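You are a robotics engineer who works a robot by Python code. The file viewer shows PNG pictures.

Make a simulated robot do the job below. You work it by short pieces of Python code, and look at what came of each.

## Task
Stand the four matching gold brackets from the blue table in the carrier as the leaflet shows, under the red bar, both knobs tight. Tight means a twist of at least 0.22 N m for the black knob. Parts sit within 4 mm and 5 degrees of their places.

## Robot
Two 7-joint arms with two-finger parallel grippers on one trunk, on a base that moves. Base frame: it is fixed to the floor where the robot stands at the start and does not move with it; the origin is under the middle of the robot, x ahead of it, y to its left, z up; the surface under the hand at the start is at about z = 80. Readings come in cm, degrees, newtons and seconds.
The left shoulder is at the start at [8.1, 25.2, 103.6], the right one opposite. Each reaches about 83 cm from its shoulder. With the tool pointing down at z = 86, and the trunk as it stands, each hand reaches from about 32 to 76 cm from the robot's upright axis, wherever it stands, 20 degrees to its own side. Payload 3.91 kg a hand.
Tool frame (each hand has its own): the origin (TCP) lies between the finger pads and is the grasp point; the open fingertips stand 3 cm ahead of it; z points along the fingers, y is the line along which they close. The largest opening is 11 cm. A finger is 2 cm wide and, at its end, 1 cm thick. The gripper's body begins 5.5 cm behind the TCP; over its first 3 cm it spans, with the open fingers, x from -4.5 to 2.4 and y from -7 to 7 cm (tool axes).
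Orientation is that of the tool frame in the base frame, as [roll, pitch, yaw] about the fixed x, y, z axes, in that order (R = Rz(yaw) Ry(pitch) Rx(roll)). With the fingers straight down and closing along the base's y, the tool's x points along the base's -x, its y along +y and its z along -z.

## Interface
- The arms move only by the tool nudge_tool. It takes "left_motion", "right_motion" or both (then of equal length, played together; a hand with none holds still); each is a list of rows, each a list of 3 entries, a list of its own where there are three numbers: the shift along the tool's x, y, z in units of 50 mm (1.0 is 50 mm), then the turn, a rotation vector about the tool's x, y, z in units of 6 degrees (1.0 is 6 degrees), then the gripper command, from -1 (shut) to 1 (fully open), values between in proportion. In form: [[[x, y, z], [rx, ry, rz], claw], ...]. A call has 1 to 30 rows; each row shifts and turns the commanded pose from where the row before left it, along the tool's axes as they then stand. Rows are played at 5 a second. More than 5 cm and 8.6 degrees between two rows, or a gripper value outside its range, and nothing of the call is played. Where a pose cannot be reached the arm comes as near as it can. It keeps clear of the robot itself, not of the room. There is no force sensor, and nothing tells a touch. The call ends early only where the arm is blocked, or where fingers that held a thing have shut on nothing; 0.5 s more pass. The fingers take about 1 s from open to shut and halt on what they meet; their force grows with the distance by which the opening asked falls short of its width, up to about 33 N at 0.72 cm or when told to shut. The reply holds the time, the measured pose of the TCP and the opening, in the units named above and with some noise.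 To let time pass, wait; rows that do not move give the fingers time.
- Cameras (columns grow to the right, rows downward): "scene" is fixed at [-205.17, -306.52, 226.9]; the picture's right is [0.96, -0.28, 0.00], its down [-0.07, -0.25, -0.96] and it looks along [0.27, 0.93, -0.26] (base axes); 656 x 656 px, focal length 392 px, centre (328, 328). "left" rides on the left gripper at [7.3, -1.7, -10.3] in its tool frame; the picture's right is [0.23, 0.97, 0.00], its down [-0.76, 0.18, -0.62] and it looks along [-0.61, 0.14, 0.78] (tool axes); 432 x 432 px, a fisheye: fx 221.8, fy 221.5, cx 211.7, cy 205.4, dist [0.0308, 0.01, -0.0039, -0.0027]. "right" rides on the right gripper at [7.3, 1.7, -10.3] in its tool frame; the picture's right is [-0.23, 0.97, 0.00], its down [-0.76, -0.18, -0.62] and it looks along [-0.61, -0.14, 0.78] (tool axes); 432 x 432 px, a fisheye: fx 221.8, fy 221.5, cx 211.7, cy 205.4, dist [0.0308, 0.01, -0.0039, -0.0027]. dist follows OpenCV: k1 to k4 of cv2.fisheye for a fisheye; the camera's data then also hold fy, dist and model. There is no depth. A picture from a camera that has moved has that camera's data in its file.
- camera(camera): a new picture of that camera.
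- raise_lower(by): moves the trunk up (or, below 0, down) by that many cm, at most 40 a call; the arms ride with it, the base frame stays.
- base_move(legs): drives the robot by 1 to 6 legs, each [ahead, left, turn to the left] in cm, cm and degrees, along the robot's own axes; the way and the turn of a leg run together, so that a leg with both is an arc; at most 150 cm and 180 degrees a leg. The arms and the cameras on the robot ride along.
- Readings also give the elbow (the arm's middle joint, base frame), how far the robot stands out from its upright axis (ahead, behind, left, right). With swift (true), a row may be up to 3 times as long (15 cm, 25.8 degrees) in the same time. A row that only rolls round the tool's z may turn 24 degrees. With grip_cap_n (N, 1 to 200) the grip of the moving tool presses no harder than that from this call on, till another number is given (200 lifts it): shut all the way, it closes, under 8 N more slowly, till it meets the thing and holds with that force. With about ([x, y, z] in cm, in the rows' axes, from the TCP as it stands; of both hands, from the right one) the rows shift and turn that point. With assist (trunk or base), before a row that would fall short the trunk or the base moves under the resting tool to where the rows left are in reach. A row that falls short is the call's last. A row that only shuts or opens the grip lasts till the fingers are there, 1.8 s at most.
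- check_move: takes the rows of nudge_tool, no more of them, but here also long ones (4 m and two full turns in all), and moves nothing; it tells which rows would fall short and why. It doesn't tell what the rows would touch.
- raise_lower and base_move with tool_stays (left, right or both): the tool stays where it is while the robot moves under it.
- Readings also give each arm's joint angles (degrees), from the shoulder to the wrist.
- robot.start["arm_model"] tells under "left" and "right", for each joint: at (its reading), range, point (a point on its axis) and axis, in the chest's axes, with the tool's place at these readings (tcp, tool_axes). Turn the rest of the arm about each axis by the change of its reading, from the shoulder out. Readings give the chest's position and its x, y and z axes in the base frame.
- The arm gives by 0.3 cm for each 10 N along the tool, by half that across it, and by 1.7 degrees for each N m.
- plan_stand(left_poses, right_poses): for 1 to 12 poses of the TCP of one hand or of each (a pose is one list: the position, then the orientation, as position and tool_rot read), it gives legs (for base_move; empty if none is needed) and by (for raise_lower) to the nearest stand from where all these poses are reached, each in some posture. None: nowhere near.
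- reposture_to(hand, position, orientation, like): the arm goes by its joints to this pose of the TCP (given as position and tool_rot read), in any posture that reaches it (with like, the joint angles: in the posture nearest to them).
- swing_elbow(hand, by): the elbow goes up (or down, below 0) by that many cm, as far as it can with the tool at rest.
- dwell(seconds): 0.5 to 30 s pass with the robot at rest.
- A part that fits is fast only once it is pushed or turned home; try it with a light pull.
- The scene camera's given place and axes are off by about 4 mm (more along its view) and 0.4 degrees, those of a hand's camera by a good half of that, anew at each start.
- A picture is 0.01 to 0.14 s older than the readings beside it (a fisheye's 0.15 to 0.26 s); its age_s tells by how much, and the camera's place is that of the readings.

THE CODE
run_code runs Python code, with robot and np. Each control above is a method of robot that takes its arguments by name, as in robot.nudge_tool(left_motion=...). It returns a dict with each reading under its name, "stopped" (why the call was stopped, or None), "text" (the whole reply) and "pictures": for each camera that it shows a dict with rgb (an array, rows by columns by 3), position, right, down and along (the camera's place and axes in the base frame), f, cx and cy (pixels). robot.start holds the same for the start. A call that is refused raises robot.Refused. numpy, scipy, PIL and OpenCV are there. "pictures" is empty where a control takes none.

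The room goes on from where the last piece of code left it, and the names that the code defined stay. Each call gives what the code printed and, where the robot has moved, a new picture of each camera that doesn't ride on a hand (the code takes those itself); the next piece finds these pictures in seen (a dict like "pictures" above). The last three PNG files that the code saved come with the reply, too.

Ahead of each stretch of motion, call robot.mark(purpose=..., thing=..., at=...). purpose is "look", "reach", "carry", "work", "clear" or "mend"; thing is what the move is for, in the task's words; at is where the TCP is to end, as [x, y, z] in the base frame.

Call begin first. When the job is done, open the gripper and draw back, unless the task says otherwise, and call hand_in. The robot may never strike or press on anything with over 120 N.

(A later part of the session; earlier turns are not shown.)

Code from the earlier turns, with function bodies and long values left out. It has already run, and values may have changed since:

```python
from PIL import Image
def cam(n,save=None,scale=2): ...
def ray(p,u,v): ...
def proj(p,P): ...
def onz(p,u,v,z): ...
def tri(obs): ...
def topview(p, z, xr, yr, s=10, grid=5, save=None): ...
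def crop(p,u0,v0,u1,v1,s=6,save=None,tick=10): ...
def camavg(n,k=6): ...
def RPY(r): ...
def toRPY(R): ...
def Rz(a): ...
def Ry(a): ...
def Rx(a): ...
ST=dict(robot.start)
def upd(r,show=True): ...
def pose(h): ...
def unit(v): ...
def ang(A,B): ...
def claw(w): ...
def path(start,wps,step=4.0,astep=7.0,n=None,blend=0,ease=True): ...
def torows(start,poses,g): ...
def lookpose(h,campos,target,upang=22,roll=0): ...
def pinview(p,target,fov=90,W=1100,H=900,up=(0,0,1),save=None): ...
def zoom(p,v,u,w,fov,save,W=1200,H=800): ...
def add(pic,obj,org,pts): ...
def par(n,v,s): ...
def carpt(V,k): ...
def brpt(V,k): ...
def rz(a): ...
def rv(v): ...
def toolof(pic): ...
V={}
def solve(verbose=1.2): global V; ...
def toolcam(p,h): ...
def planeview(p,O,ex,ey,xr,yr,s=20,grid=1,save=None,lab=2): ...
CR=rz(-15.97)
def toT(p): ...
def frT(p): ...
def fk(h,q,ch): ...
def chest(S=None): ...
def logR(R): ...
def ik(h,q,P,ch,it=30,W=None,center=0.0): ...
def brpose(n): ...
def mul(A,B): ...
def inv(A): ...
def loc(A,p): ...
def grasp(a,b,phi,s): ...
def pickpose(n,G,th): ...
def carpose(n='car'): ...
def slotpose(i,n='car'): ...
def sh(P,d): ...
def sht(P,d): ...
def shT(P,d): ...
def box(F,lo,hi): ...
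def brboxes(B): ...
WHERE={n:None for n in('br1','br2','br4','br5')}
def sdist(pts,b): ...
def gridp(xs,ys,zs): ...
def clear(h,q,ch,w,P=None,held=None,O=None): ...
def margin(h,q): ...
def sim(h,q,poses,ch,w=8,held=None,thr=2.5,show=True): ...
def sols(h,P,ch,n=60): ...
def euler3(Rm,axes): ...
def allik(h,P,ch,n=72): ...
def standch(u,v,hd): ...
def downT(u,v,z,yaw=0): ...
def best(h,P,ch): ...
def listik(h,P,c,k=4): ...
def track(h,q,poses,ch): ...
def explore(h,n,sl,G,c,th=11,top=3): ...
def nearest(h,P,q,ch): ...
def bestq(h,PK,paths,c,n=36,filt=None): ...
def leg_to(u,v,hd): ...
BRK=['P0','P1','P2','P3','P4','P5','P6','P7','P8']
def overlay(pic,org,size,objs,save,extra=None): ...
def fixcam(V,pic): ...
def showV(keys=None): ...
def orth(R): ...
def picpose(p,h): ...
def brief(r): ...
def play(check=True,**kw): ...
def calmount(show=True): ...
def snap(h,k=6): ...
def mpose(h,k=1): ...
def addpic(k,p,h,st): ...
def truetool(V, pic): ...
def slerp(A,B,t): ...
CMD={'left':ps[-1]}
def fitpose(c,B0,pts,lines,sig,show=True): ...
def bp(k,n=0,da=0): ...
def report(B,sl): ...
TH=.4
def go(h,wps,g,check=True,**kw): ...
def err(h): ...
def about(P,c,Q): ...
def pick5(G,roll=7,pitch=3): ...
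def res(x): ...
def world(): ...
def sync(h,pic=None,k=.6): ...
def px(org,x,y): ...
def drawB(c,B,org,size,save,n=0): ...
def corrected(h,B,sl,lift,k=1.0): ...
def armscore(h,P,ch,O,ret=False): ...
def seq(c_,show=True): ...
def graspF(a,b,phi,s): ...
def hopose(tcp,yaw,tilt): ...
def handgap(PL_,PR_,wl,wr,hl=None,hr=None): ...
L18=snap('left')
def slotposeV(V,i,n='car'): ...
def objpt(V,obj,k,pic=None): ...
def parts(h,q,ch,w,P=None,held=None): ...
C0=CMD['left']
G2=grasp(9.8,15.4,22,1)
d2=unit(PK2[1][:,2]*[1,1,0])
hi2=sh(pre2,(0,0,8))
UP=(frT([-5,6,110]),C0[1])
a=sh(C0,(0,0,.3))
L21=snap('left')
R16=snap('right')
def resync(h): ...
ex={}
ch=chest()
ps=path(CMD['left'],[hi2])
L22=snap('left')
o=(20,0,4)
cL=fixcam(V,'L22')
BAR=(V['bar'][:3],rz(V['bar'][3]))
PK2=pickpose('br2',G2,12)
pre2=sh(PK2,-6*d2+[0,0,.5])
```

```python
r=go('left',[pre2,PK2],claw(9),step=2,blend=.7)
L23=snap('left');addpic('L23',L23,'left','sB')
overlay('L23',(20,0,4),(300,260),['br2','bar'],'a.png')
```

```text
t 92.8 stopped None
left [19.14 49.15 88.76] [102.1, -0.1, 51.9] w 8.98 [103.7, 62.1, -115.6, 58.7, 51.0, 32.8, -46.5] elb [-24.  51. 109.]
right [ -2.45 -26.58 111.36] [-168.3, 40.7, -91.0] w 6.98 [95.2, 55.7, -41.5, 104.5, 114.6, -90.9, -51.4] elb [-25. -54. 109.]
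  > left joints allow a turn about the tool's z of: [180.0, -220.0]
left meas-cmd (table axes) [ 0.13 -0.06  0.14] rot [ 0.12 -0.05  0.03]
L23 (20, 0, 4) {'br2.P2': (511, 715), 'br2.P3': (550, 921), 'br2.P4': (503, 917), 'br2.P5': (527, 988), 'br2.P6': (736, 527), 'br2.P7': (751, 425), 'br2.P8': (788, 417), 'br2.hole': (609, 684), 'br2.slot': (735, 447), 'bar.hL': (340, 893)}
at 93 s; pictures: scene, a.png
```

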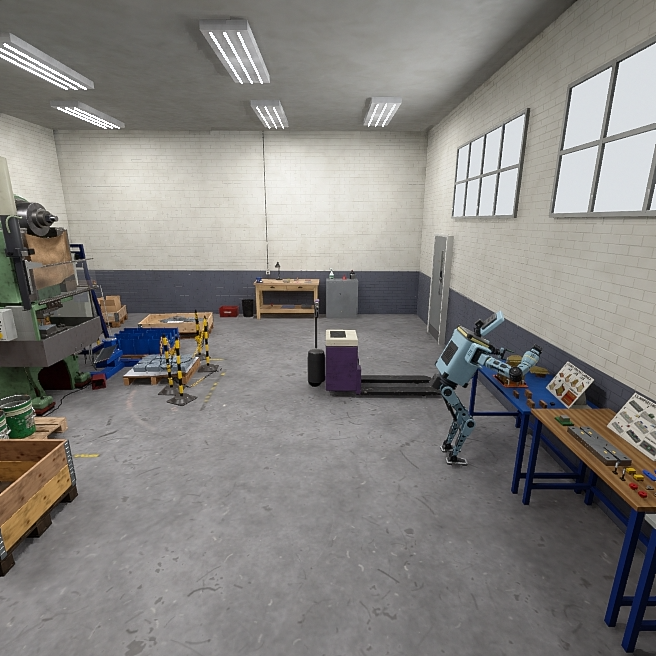

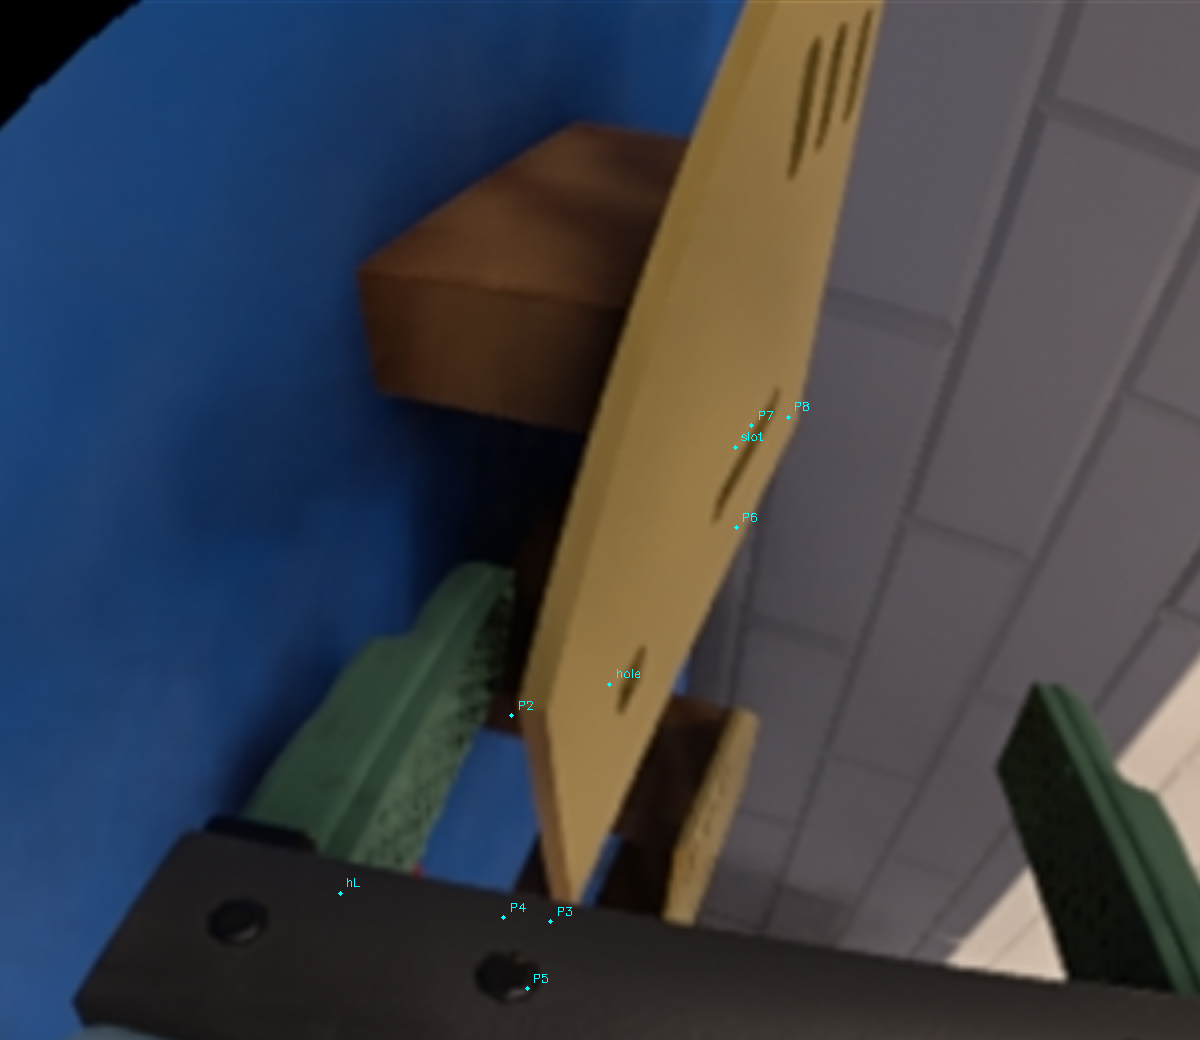

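```python
add('L23','br2',(20,0,4),dict(P2=(547,709),hole=(632,680),slot=(750,445),P8=(800,414)))
C0=CMD['left'];ps=path(C0,[sh(C0,(0,0,.5))],n=7,ease=False);ps+=[ps[-1]]
r=play(left_motion=torows(C0,ps,[claw(w) for w in(7.6,6.2,4.8,3.5,2.2,1.2,0,0)]));CMD['left']=ps[-1];err('left')
L24=snap('left');WHERE['br2']='hand'
a=crop(L24,170,0,290,230,5,tick=10);b=crop(L18,170,0,290,230,5,tick=10);Image.fromarray(np.hstack([a,b])).save('b.png')
C0=CMD['left'];PP2=mul(slotpose(2),G2);PP2c=about(sh(PP2,(0,0,.25)),PP2[0],rv(-CR[:,1]*.3))
wps=[(C0[0]+[0,0,9],slerp(C0[1],PP2[1],.15)),(frT([6,19,118.5]),slerp(C0[1],PP2[1],.85)),sh(PP2c,(0,0,23)),sh(PP2c,(0,0,6.7))]
ps=path(C0,wps,blend=1.2,step=3.2,astep=6.5);print(len(ps))
sim('left',ST['left_joint angles'],ps,chest(),w=.4,held=G2,thr=5)
print(robot.check_move(left_motion=torows(C0,ps,-1))['text'])
```

```text
t 97.0 stopped None
left [19.1  49.18 89.11] [103.6, 0.3, 52.0] w 0.42 [105.6, 62.8, -116.7, 60.1, 49.1, 31.0, -44.3] elb [-24.  52. 110.]
right [ -2.48 -26.49 111.49] [-168.3, 40.7, -91.1] w 6.98 [95.2, 55.7, -41.5, 104.5, 114.6, -90.9, -51.4] elb [-25. -54. 109.]
  > left joints allow a turn about the tool's z of: [180.0, -220.0]
left meas-cmd (table axes) [ 0.25 -0.02 -0.22] rot [0.35 1.42 0.36]
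28
 q [125.  24. -88. 114.  77. -93.  92.] err 0.000 marg 11.0 J6 jstep 15 elbowT [-10.  33. 119.] {('finger', 'br1'): 3.8, ('finger', 'supbr2'): 4.4, ('finger', 'br4'): 3.8, ('body', 'supbr1'): 3.2, ('held', 'carrier'): 2.3, ('held', 'posts'): 2.7, ('held', 'br1'): 3.6, ('held', 'supbr2'): 2.1, ('held', 'br4'): 3.5}
every row is in reach
at 97 s; pictures: scene, b.png
```

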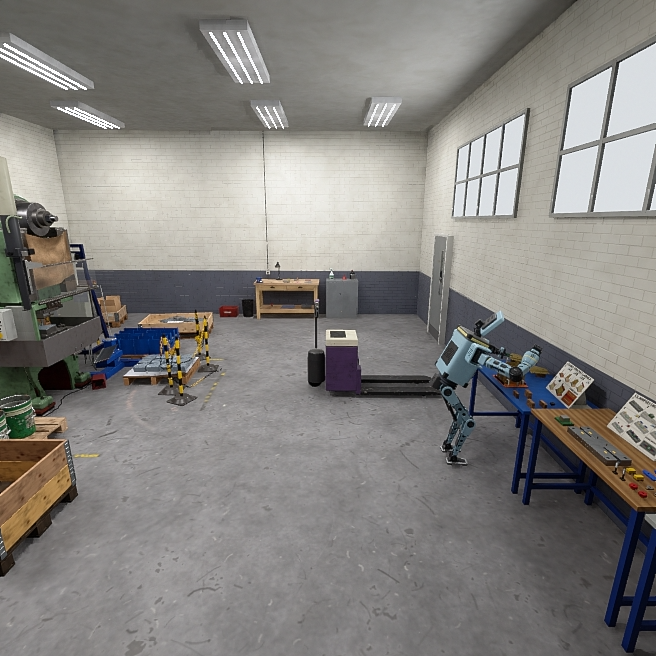

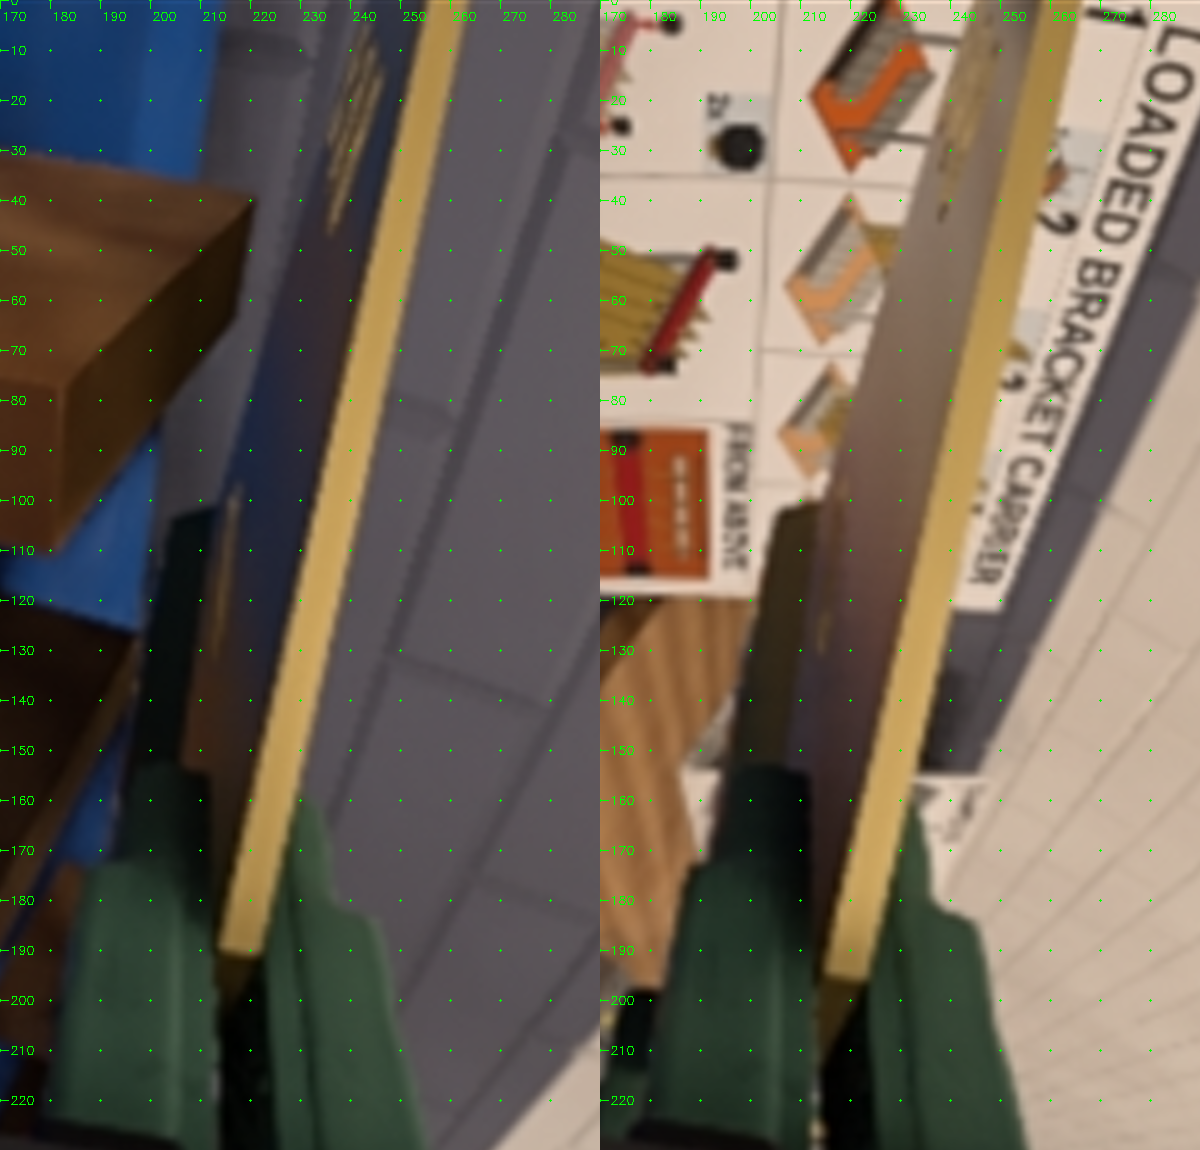

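```python
wps=[wps[0]]+[sh(w,(0,0,.6)) for w in wps[1:]]
robot.mark(purpose='carry',thing='gold bracket (far left) to the second slot',at=PP2[0].tolist())
r=go('left',wps,-1,blend=1.2,step=3.2,astep=6.5)
R17=snap('right');L25=snap('left');addpic('L25',L25,'left','sB');addpic('R17',R17,'right','sB')
HB=inv(grasp(9.6,15.9,22,1));B=mul(picpose(L25,'left'),HB);report(B,2)
ex={k:B[0]+B[1]@bp(k,TH) for k in BRK}
for i in(1,3,4):
    S=slotpose(i);ex.update({'%d%s'%(i,k):S[0]+S[1]@bp(k,TH/2) for k in('P1','P2','P3','P5')})
overlay('L25',(90,0,5),(250,220),['car'],'a.png',ex)
overlay('R17',(110,0,5),(240,220),['car'],'b.png',ex)
crop(L25,170,0,290,230,5,'c.png');
```

```text
t 103.6 stopped None
left [ -1.32   2.75 103.82] [179.5, 22.5, 163.7] w 0.42 [130.4, 24.0, -93.4, 113.7, 80.5, -88.0, 91.9] elb [-11.  33. 122.]
right [ -2.49 -26.54 111.47] [-168.3, 40.7, -91.1] w 6.98 [95.1, 55.7, -41.6, 104.5, 114.6, -90.8, -51.4] elb [-25. -54. 109.]
  > left joints allow a turn about the tool's z of: [260.0, -80.0]
left meas-cmd (table axes) [ 0.15  0.02 -0.02] rot [ 0.37 -0.18  0.  ]
P0 [ 0.48  6.95 -0.12]
front comb [ 0.48  6.99 -0.12]
rear comb [ 0.48  7.1  -0.12]
top [ 0.34  7.04 -0.01]
L25 (90, 0, 5) {'car.FL': (955, 618), 'car.FR': (93, 443), 'car.oL': (838, 612), 'car.oR': (202, 484), 'car.f1': (967, 113), 'car.f2': (755, 44), 'car.r1': (739, 553), 'car.r2': (575, 514), 'car.r3': (407, 481), 'car.r4': (243, 456), 'car.pRb': (137, 179), 'car.pLb': (1025, 371), 'car.pLs': (1179, 812), 'car.pLt': (1210, 934), 'P2': (629, 949), 'P6': (543, 648), 'P7': (573, 525), 'P8': (620, 513), '1P2': (983, 604), '1P3': (829, 852), '1P5': (704, 972), '3P2': (356, 453), '3P3': (339, 753), '3P5': (289, 895), '4P2': (47, 416), '4P3': (98, 714), '4P5': (89, 861)}
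R17 (110, 0, 5) {'car.NR': (817, 169), 'car.NL': (717, 590), 'car.FL': (335, 597), 'car.FR': (193, 189), 'car.kR': (784, 291), 'car.kL': (717, 575), 'car.oL': (324, 585), 'car.oR': (226, 313), 'car.f1': (639, 584), 'car.f2': (645, 531), 'car.f3': (653, 468), 'car.f4': (662, 395), 'car.r1': (364, 579), 'car.r2': (348, 525), 'car.r3': (329, 462), 'car.r4': (308, 388), 'car.pRb': (462, 207), 'car.pRs': (450, 589), 'car.pRt': (448, 672), 'car.pLb': (497, 571), 'car.pLs': (495, 860), 'car.pLt': (495, 912), 'P0': (723, 576), 'P1': (739, 753), 'P2': (547, 949), 'P3': (385, 952), 'P4': (365, 946), 'P5': (259, 949), 'P6': (283, 576), 'P7': (378, 570), 'P8': (396, 582), '1P1': (722, 659), '1P2': (554, 821), '1P3': (413, 823), '1P5': (302, 818), '3P1': (753, 552), '3P2': (553, 736), '3P3': (383, 739), '3P5': (249, 734), '4P1': (773, 483), '4P2': (553, 678), '4P3': (362, 683), '4P5': (214, 677)}
at 104 s; pictures: scene, a.png, b.png, c.png
```

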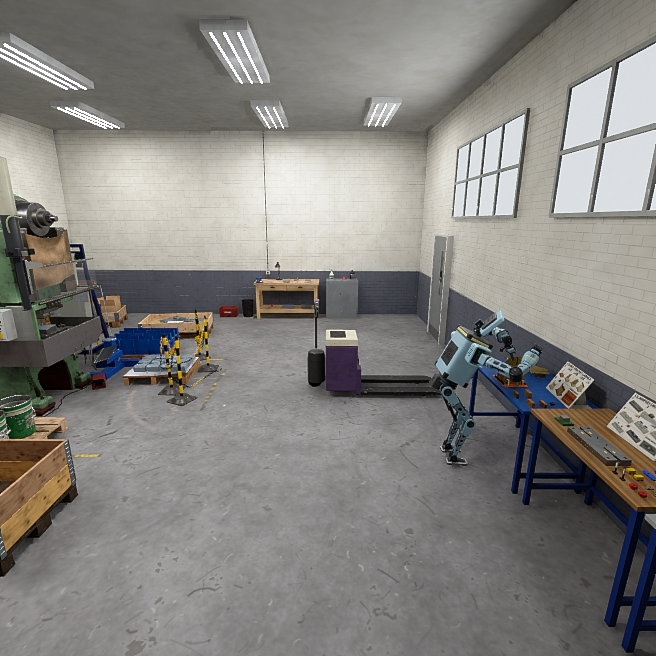

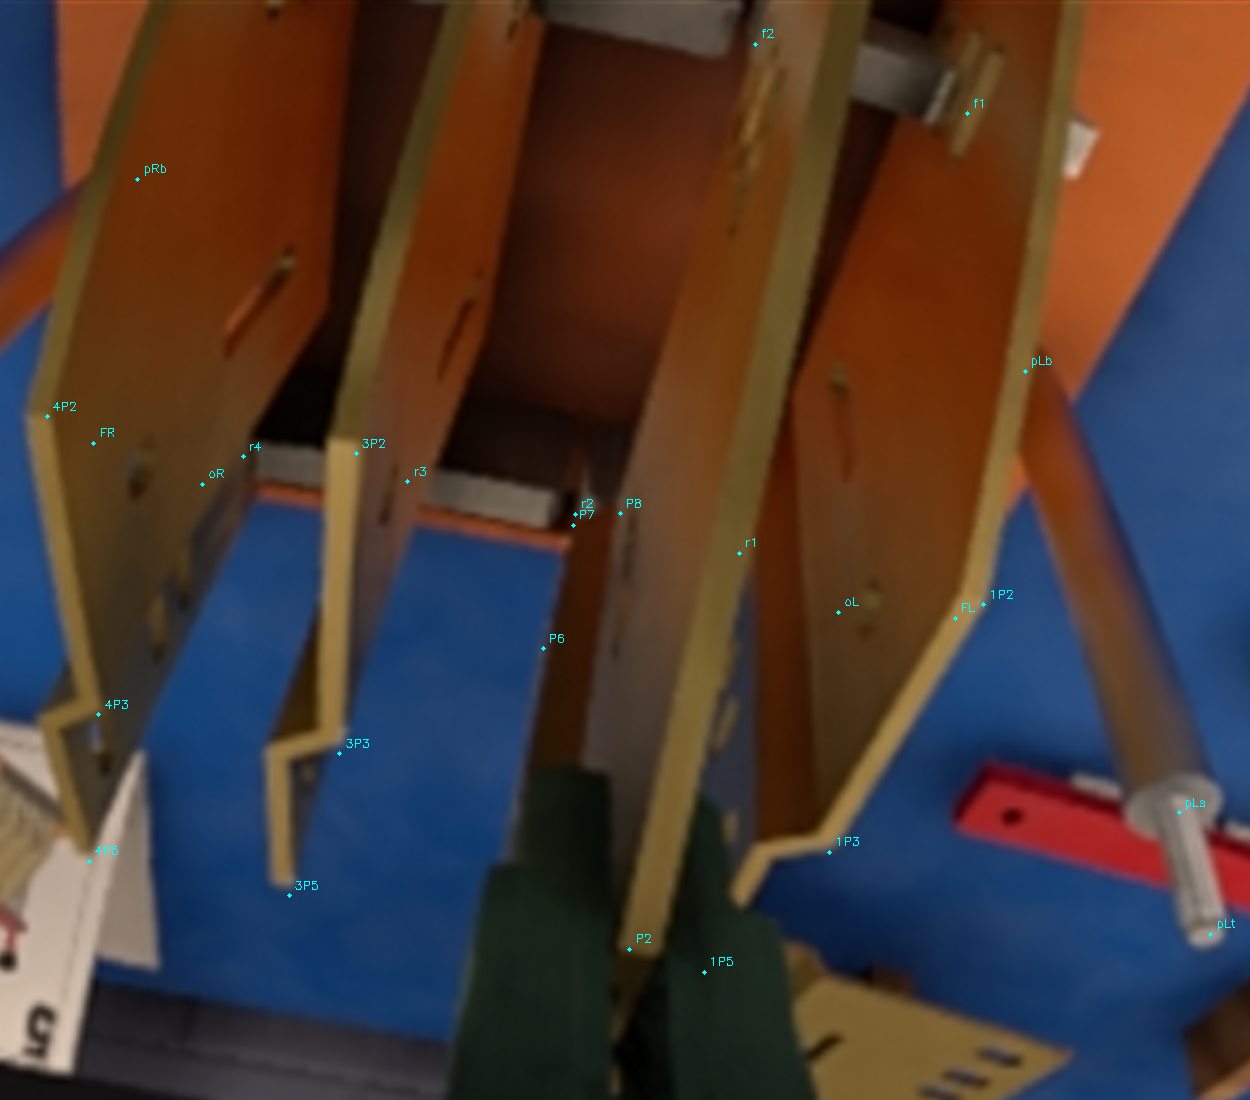

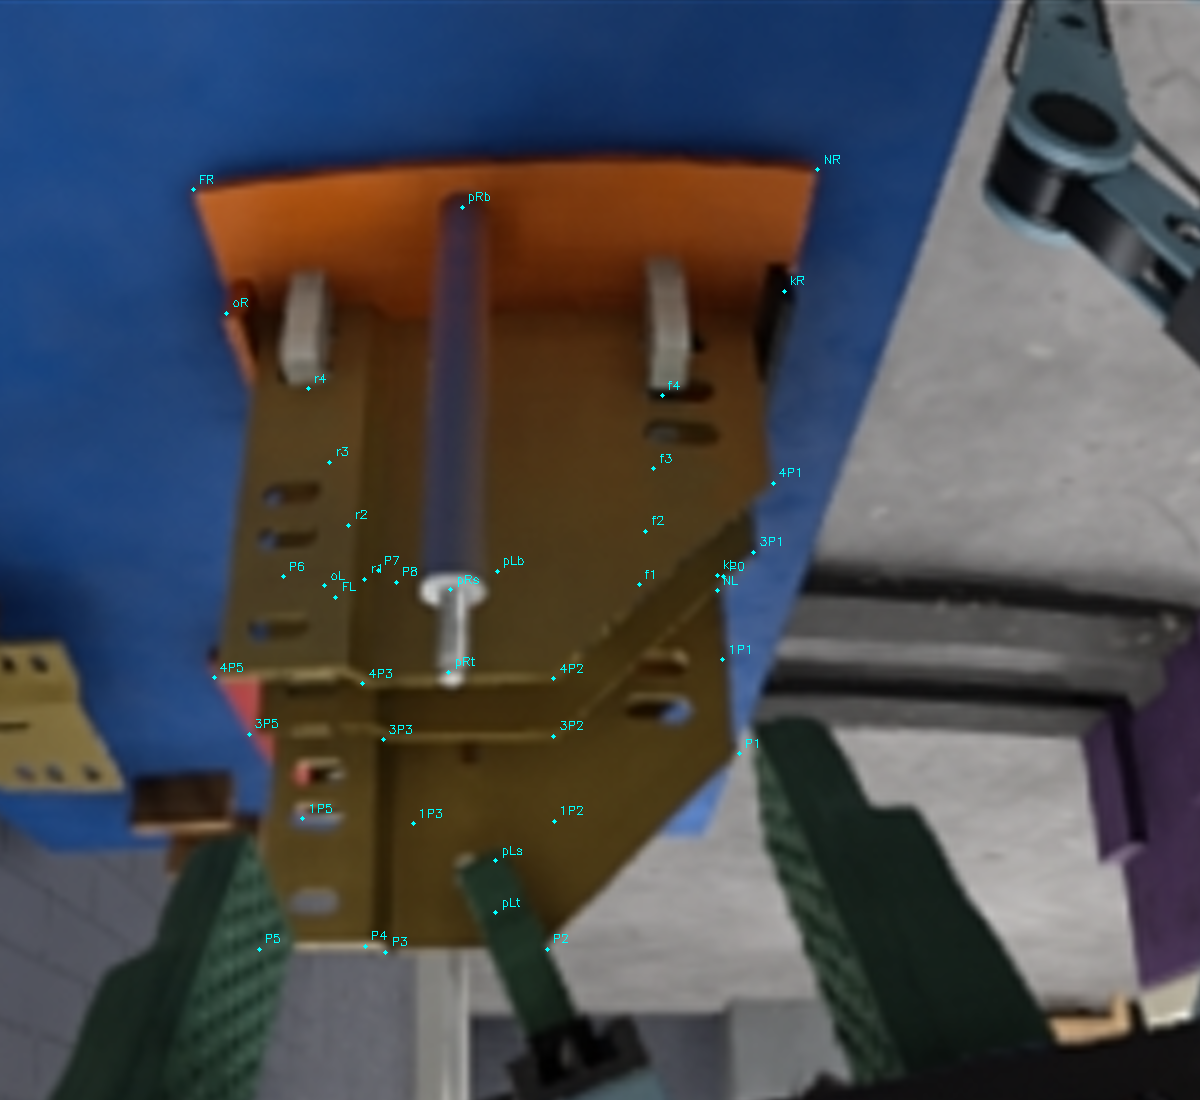

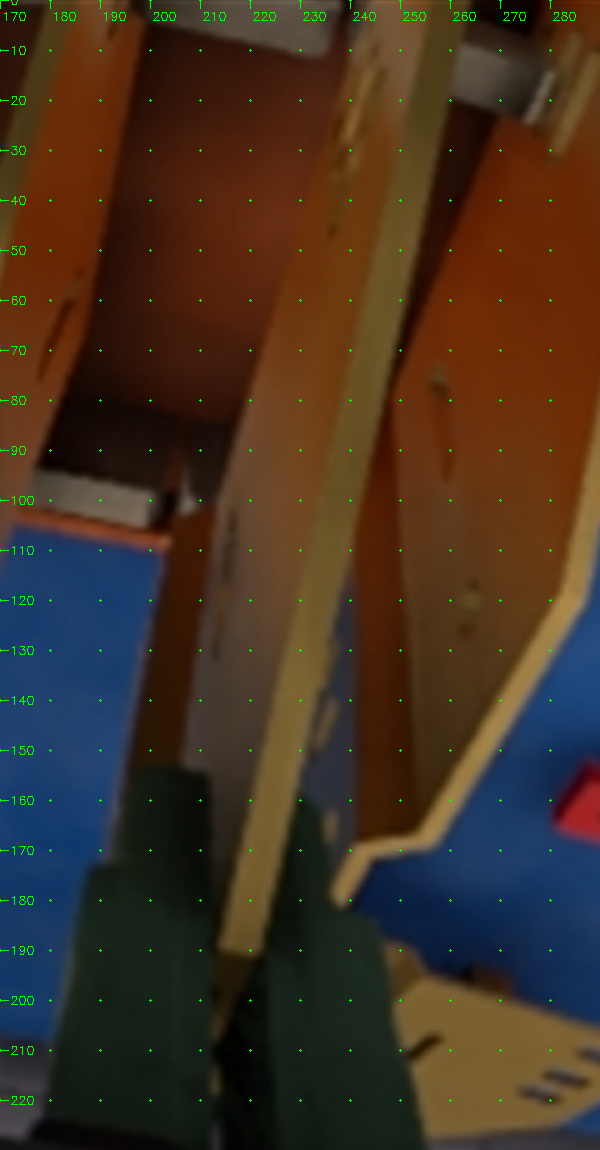

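```python
o=(90,0,5)
add('L25','car',o,dict(pLs=(1174,807),pLt=(1203,930),r2=(570,514),f2=(750,40)))
add('L25','sl4',o,dict(P2m=(39,415),P3m=(90,702),P4m=(50,722),P5m=(83,852)))
add('L25','sl3',o,dict(P2m=(343,438),P3m=(331,738),P4m=(277,752),P5m=(283,884)))
add('L25','sl1',o,dict(P2m=(976,595),P3m=(825,842),P4m=(763,853)))
add('L25','bar',o,dict(hR=(1012,816)))
o=(110,0,5)
add('R17','car',o,dict(FR=(193,190),NR=(818,170),pRb=(464,207),pRs=(453,591),pRt=(452,675),kR=(785,291),oR=(228,313)))
SD=solve();showV(['car','sl1','sl3','sl4']);print(V['pL25'],V['pR17'])
cL=fixcam(V,'L25');cR=fixcam(V,'R17')
B=fitpose(cL,mul(truetool(V,'L25'),HB),[(bp('P8',TH,-.22),(213.3,101.3),.6),(bp('P7',TH,-.22),(204.8,103.6),.6),(bp('P2',TH/2),(218,190.6),.7),((4.57,6.68,TH),(236.2,47.3),1),((11.46,8.88,TH),(213,132),1),(bp('P1',TH),px(o,738,754),.8,cR)],
 [(bp('P1',TH),bp('P2',TH),[(255.5,0),(235.5,90),(222,150)]),(bp('P1'),bp('P2'),[(263.7,0),(244,90),(230.5,150)]),(bp('P0',TH),bp('P8',TH),[(243.3,0),(216.2,89)]),
  (bp('P0',TH),bp('P1',TH),[px(o,723,620),px(o,733,720)],cR),(bp('P5',TH),bp('P6',TH),[px(o,272,765),px(o,266,830)],cR),(bp('P2'),bp('P3'),[px(o,440,950)],cR),(bp('P1'),bp('P2'),[px(o,600,897),px(o,700,795)],cR)],[.5,.5,.1,.5,.5,2])
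report(B,2)
```

```text
rms 0.30057140227181794
('L4', 'tool', '+-', 134.25, 139.0) [-0.17  1.37]
('L4', 'tool', '--', 132.5, 167.0) [ 0.28 -2.27]
('L7', 'car', 'pLt', 286.8, 186.4) [-0.29  1.44]
('R4', 'tool', '--', 178.5, 184.25) [0.16 1.19]
{'car': [58.98, -23.08, 80.79, -16.04], 'sl1': [0.1, -0.03], 'sl3': [-0.02, 0.06], 'sl4': [0.12, 0.06]}
[ 0.12  0.09 -0.03 -0.04 -0.07 -0.06] [-0.06 -0.05 -0.01 -0.   -0.03  0.03]
dx [ 0.14 -0.1   0.04 -0.1   0.01 -0.23] sd [0.05 0.04 0.02 0.12 0.16 0.23] 
res [ 0.4 -0.7 -1.  -0.5 -0.5 -1.3 -0.8  1.1 -0.8  1.5 -0.   0.2  0.4  0.4  0.8 -0.8 -0.3  0.1  0.4  1.2  1.4  0.9  1.5  0.7  1.6 -0.   0.1  0.3 -0.2  0.4 -0.2
  0.  -0.1]
P0 [ 0.56  6.97 -0.12]
front comb [ 0.56  6.99 -0.13]
rear comb [ 0.56  7.06 -0.15]
top [ 0.47  7.03 -0.08]
at 104 s; pictures: none, as the robot has not moved
```

```python
def sag(h): return ((pose(h)[0]+mpose(h)[0])/2-CMD[h][0])[2]
e0=sag('left')
w1=corrected('left',B,2,5.4);w2=corrected('left',B,2,1.3);w3=corrected('left',B,2,-.4)
r=go('left',[w1,w2],-1,step=1.1,blend=.5)
e1=sag('left');print('sag',e0,e1)
if e1-e0<.25 and not r['stopped']:
    r=go('left',[w3],-1,step=.8);print('sag',sag('left'))
R18=snap('right');L26=snap('left');cR['rgb']=R18['rgb']
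drawB(cR,slotpose(2),(130,20,7),(160,170),'a.png',TH)
crop(L26,90,0,340,220,5,'b.png',tick=0);
```

```text
t 105.5 stopped None
left [-1.65  2.39 97.89] [179.9, 21.8, 163.8] w 0.42 [125.5, 23.6, -97.8, 115.4, 74.2, -84.4, 95.3] elb [-10.  33. 119.]
right [ -2.48 -26.55 111.45] [-168.3, 40.7, -91.1] w 6.98 [95.3, 55.7, -41.5, 104.5, 114.6, -90.9, -51.3] elb [-25. -54. 109.]
  > left joints allow a turn about the tool's z of: [270.0, -80.0]
left meas-cmd (table axes) [ 0.25 -0.03 -0.08] rot [0.3  0.22 0.04]
sag 0.036439344111272476 -0.09781305567818777
t 106.5 stopped None
left [-1.65  2.57 96.76] [180.0, 22.5, 164.0] w 0.42 [124.4, 23.6, -98.5, 115.8, 72.0, -84.0, 96.2] elb [-10.  33. 118.]
right [ -2.48 -26.54 111.4 ] [-168.3, 40.5, -91.0] w 6.98 [95.5, 55.7, -41.4, 104.4, 114.7, -91.0, -51.2] elb [-25. -54. 109.]
  > left joints allow a turn about the tool's z of: [270.0, -80.0]
left meas-cmd (table axes) [0.13 0.06 0.5 ] rot [ 0.14 -0.52  0.15]
sag 0.4738547447575314
at 107 s; pictures: scene, a.png, b.png
```

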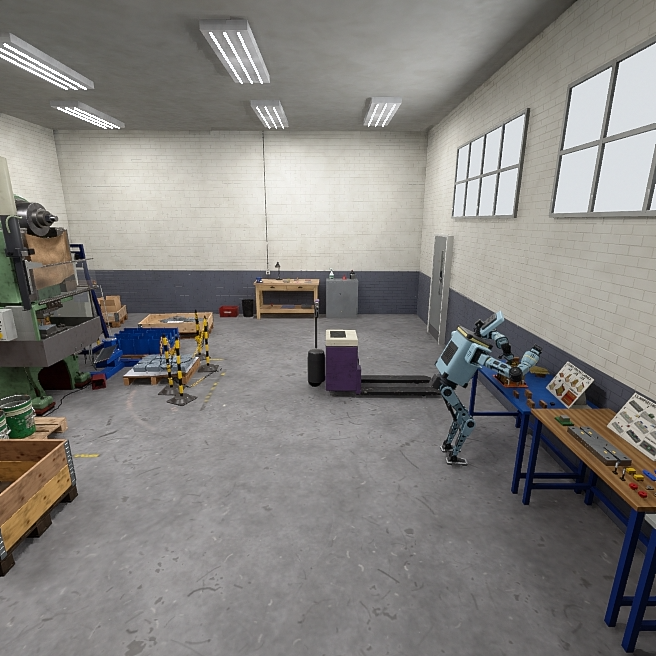

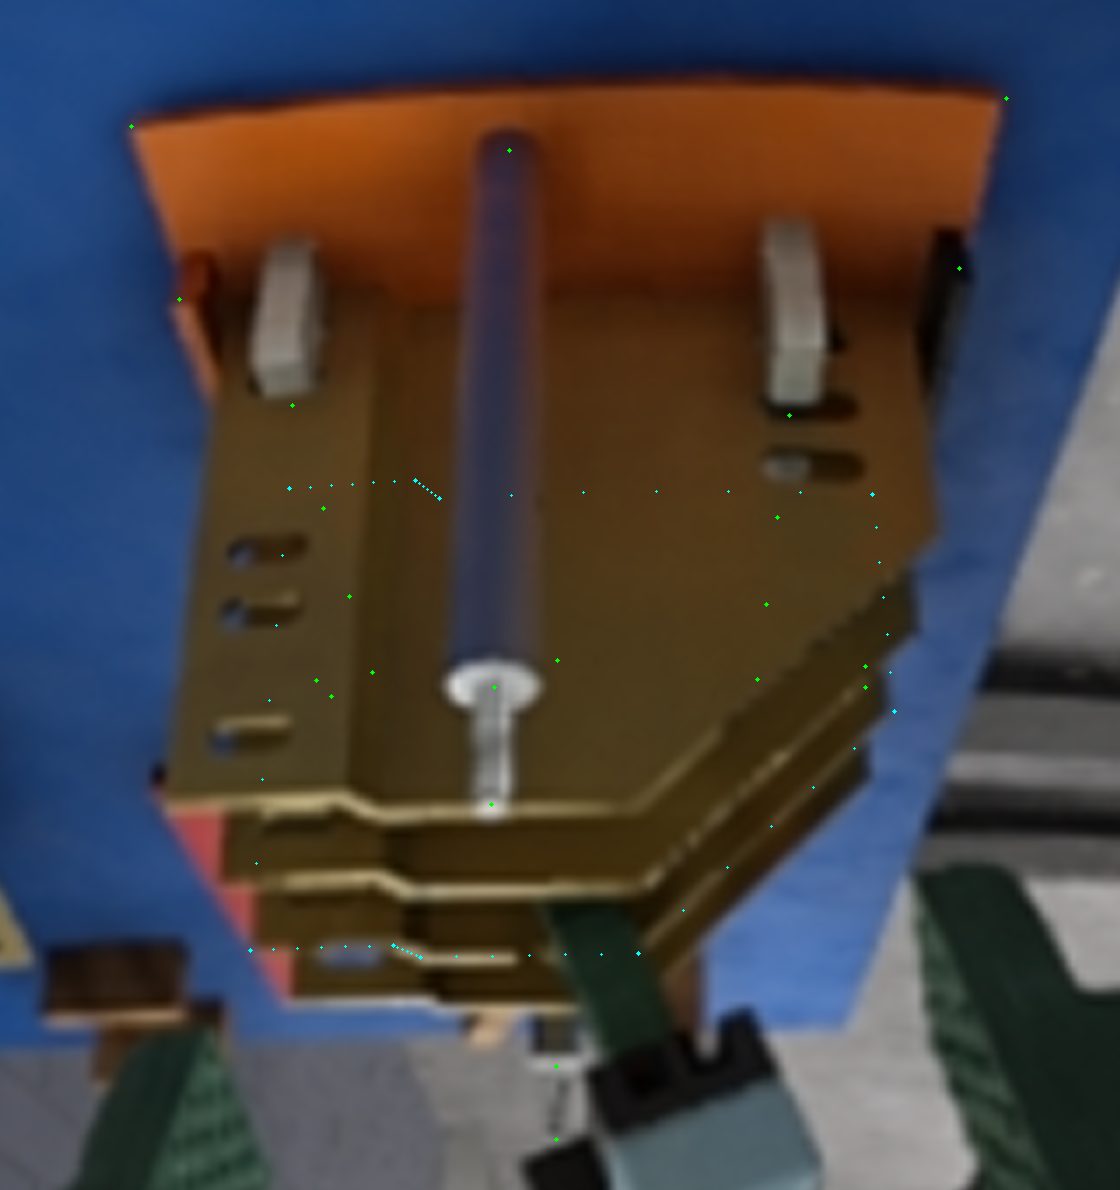

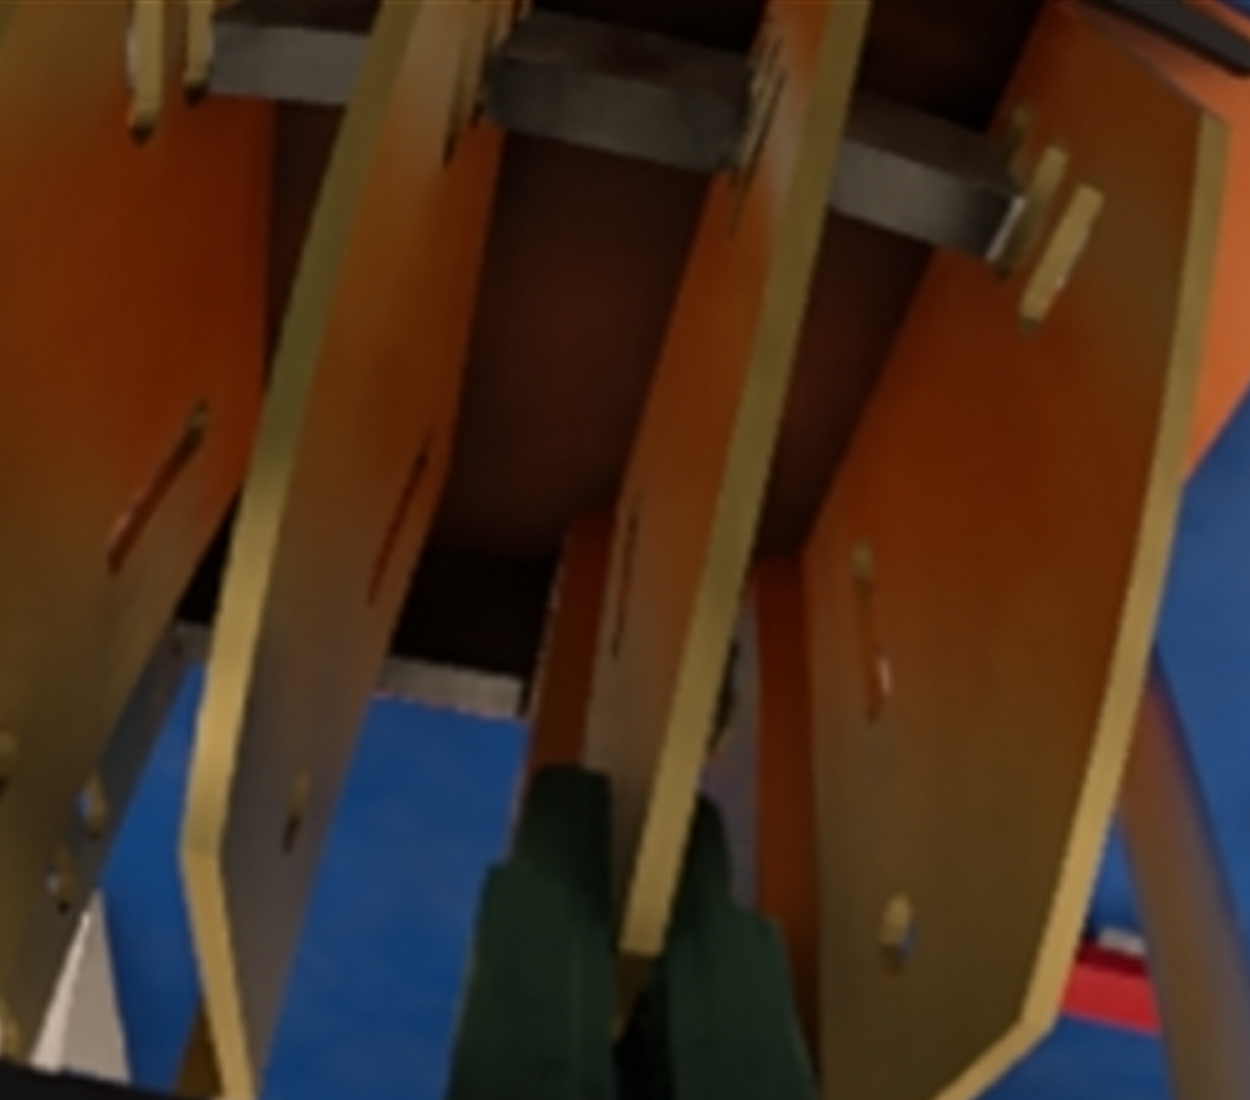

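```python
WHERE['br2']=2;ch=chest();C0=CMD['left']
bT=toT(V['bar'][:3]);kR=toT(V['knR']);kL=toT(V['knL']);cT=toT(V['car'][:3]);print(bT,kR,kL,cT)
up=sh(C0,(0,0,8.5));hiB=downT(bT[0],bT[1]+1,95,-90)
pL=path(up,[(frT([8,17,108]),slerp(up[1],hiB[1],.55)),hiB],blend=2);print(len(pL))
q=sim('left',ST['left_joint angles'],[up],ch,w=2.4);q=sim('left',q,pL,ch,w=5,thr=5)
q=sim('left',q,path(hiB,[downT(bT[0],bT[1],83.8,-90)]),ch,w=5,thr=5)
q=sim('left',q,path(downT(bT[0],bT[1],83.8,-90),[downT(15,30,100,-90),downT(8,10,106,-90),downT(0,0,105,-90),downT(0,0,100,-90)],blend=1),ch,w=3,thr=5)
hiK=downT(kR[0],kR[1],92,90)
pR=path(CMD['right'],[hiK],n=len(pL))
q=sim('right',ST['right_joint angles'],pR,ch,w=6,thr=6)
q=sim('right',q,path(hiK,[downT(kR[0],kR[1],83.9,90)]),ch,w=6,thr=6)
q=sim('right',q,path(downT(kR[0],kR[1],83.9,90),[downT(9,-46,97,105),downT(-5,-18,107,180)],blend=1),ch,w=4,thr=6)
q=sim('right',q,path(downT(-5,-18,107,180),[downT(0,-12.5,104,225)],blend=1),ch,w=4,thr=6)
```

```text
[16.24 33.2  82.35] [ 11.   -49.82  82.56] [ 5.57 28.51 82.6 ] [-0.28  0.16 80.79]
15
 q [132.  24. -92. 114.  83. -89.  92.] err 0.000 marg 26.0 J6 jstep 11 elbowT [-11.  33. 123.] {}
 q [118.  40. -94.  58.  93. -88. -70.] err 0.000 marg 26.0 J6 jstep 13 elbowT [-14.  42. 115.] {('finger', 'posts'): 3.6, ('finger', 'br1'): 4.0, ('finger', 'br2'): 4.2, ('finger', 'br4'): 4.3}
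 q [108.  37. -96.  53.  91. -77. -71.] err 0.000 marg 29.0 J6 jstep 4 elbowT [-13.  40. 110.] {('finger', 'table'): 0.8, ('finger', 'bar'): 0.9, ('finger', 'knobs'): 4.8}
 q [124.  17. -92.  93.  98. -90. -12.] err 0.000 marg 18.0 J6 jstep 6 elbowT [ -9.  29. 119.] {('finger', 'table'): 2.6, ('finger', 'bar'): 0.3, ('finger', 'br1'): 4.7, ('finger', 'br2'): 1.0, ('finger', 'br4'): 0.9}
 q [100.  45. -63.  55.  72. -96. -86.] err 0.000 marg 14.0 J6 jstep 5 elbowT [-20. -49. 109.] {('finger', 'supbr5'): 5.8}
 q [ 94.  43. -64.  51.  71. -87. -88.] err 0.000 marg 20.0 J6 jstep 3 elbowT [-20. -48. 105.] {('finger', 'table'): 0.9, ('finger', 'knobs'): 0.3, ('finger', 'supbr5'): 3.3, ('body', 'supbr5'): 5.3}
 q [ 111.   34.  -62.  111.   95. -115. -105.] err 0.000 marg 0.0 J6 jstep 6 elbowT [-15. -44. 113.] {('finger', 'table'): 2.7, ('finger', 'posts'): 5.2, ('finger', 'knobs'): 0.9, ('finger', 'supbr5'): 4.0}
 q [ 110.   23.  -67.   98.   87. -111. -155.] err 0.000 marg 0.0 J6 jstep 7 elbowT [-12. -38. 112.] {('finger', 'posts'): 1.4, ('finger', 'br5'): 4.2}
at 107 s; pictures: none, as the robot has not moved
```

```python
a=sh(C0,(0,0,.3));ps=[a,a,a]+path(a,[up],step=3)
robot.mark(purpose='clear',thing='gold bracket in the second slot',at=up[0].tolist())
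r=play(left_motion=torows(C0,ps,[-1]+[claw(2.4)]*(len(ps)-1)));CMD['left']=ps[-1]
n=len(pL)
robot.mark(purpose='reach',thing='red bar (left hand) and right black knob (right hand)',at=downT(bT[0],bT[1],83.8)[0].tolist())
def go2(pL,gL,pR,gR,**kw):
    r=play(left_motion=torows(CMD['left'],pL,gL),right_motion=torows(CMD['right'],pR,gR),**kw);CMD['right']=pR[-1];CMD['left']=pL[-1];err('left');err('right');return r
ramp=lambda n,i0,i1,w0,w1:[claw(w) for w in np.interp(np.arange(n),[i0,i1],[w0,w1])]
r=go2(pL,ramp(n,5,10,2.4,5.2),pR,ramp(n,6,8,7,6))
L27=snap('left');R19=snap('right');addpic('L27',L27,'left','sB');addpic('R19',R19,'right','sB')
overlay('L27',(80,0,5),(260,230),['bar','knL','car'],'a.png')
overlay('R19',(130,20,8),(150,130),['knR'],'b.png')
```

```text
t 109.1 stopped None
left [ -1.71   2.45 104.73] [180.0, 21.9, 164.1] w 2.38 [131.0, 23.9, -92.0, 113.7, 82.2, -88.9, 91.9] elb [-11.  33. 123.]
right [ -2.44 -26.55 111.39] [-168.3, 40.6, -90.9] w 6.98 [95.1, 55.7, -41.5, 104.5, 114.6, -90.8, -51.4] elb [-25. -54. 109.]
  > left joints allow a turn about the tool's z of: [260.0, -80.0]
t 113.2 stopped None
left [16.22 34.27 94.82] [-179.8, -0.3, 74.2] w 5.17 [117.3, 39.5, -94.0, 56.7, 92.4, -88.1, -70.6] elb [-14.  42. 115.]
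right [ 11.09 -49.91  91.92] [180.0, 0.2, -106.0] w 6.0 [100.1, 44.7, -63.1, 54.1, 71.9, -95.7, -86.3] elb [-20. -49. 109.]
  > left joints allow a turn about the tool's z of: [100.0, -240.0]
  > right joints allow a turn about the tool's z of: [260.0, -80.0]
left meas-cmd (table axes) [-0.03 -0.   -0.08] rot [0.39 0.12 0.18]
right meas-cmd (table axes) [ 0.11 -0.05 -0.21] rot [ 0.17  0.06 -0.05]
L27 (80, 0, 5) {'bar.hL': (814, 91), 'bar.hR': (553, 1089), 'knL.top': (176, 774), 'car.pLb': (52, 1139)}
R19 (130, 20, 8) {'knR.top': (666, 924)}
at 113 s; pictures: scene, a.png, b.png
```

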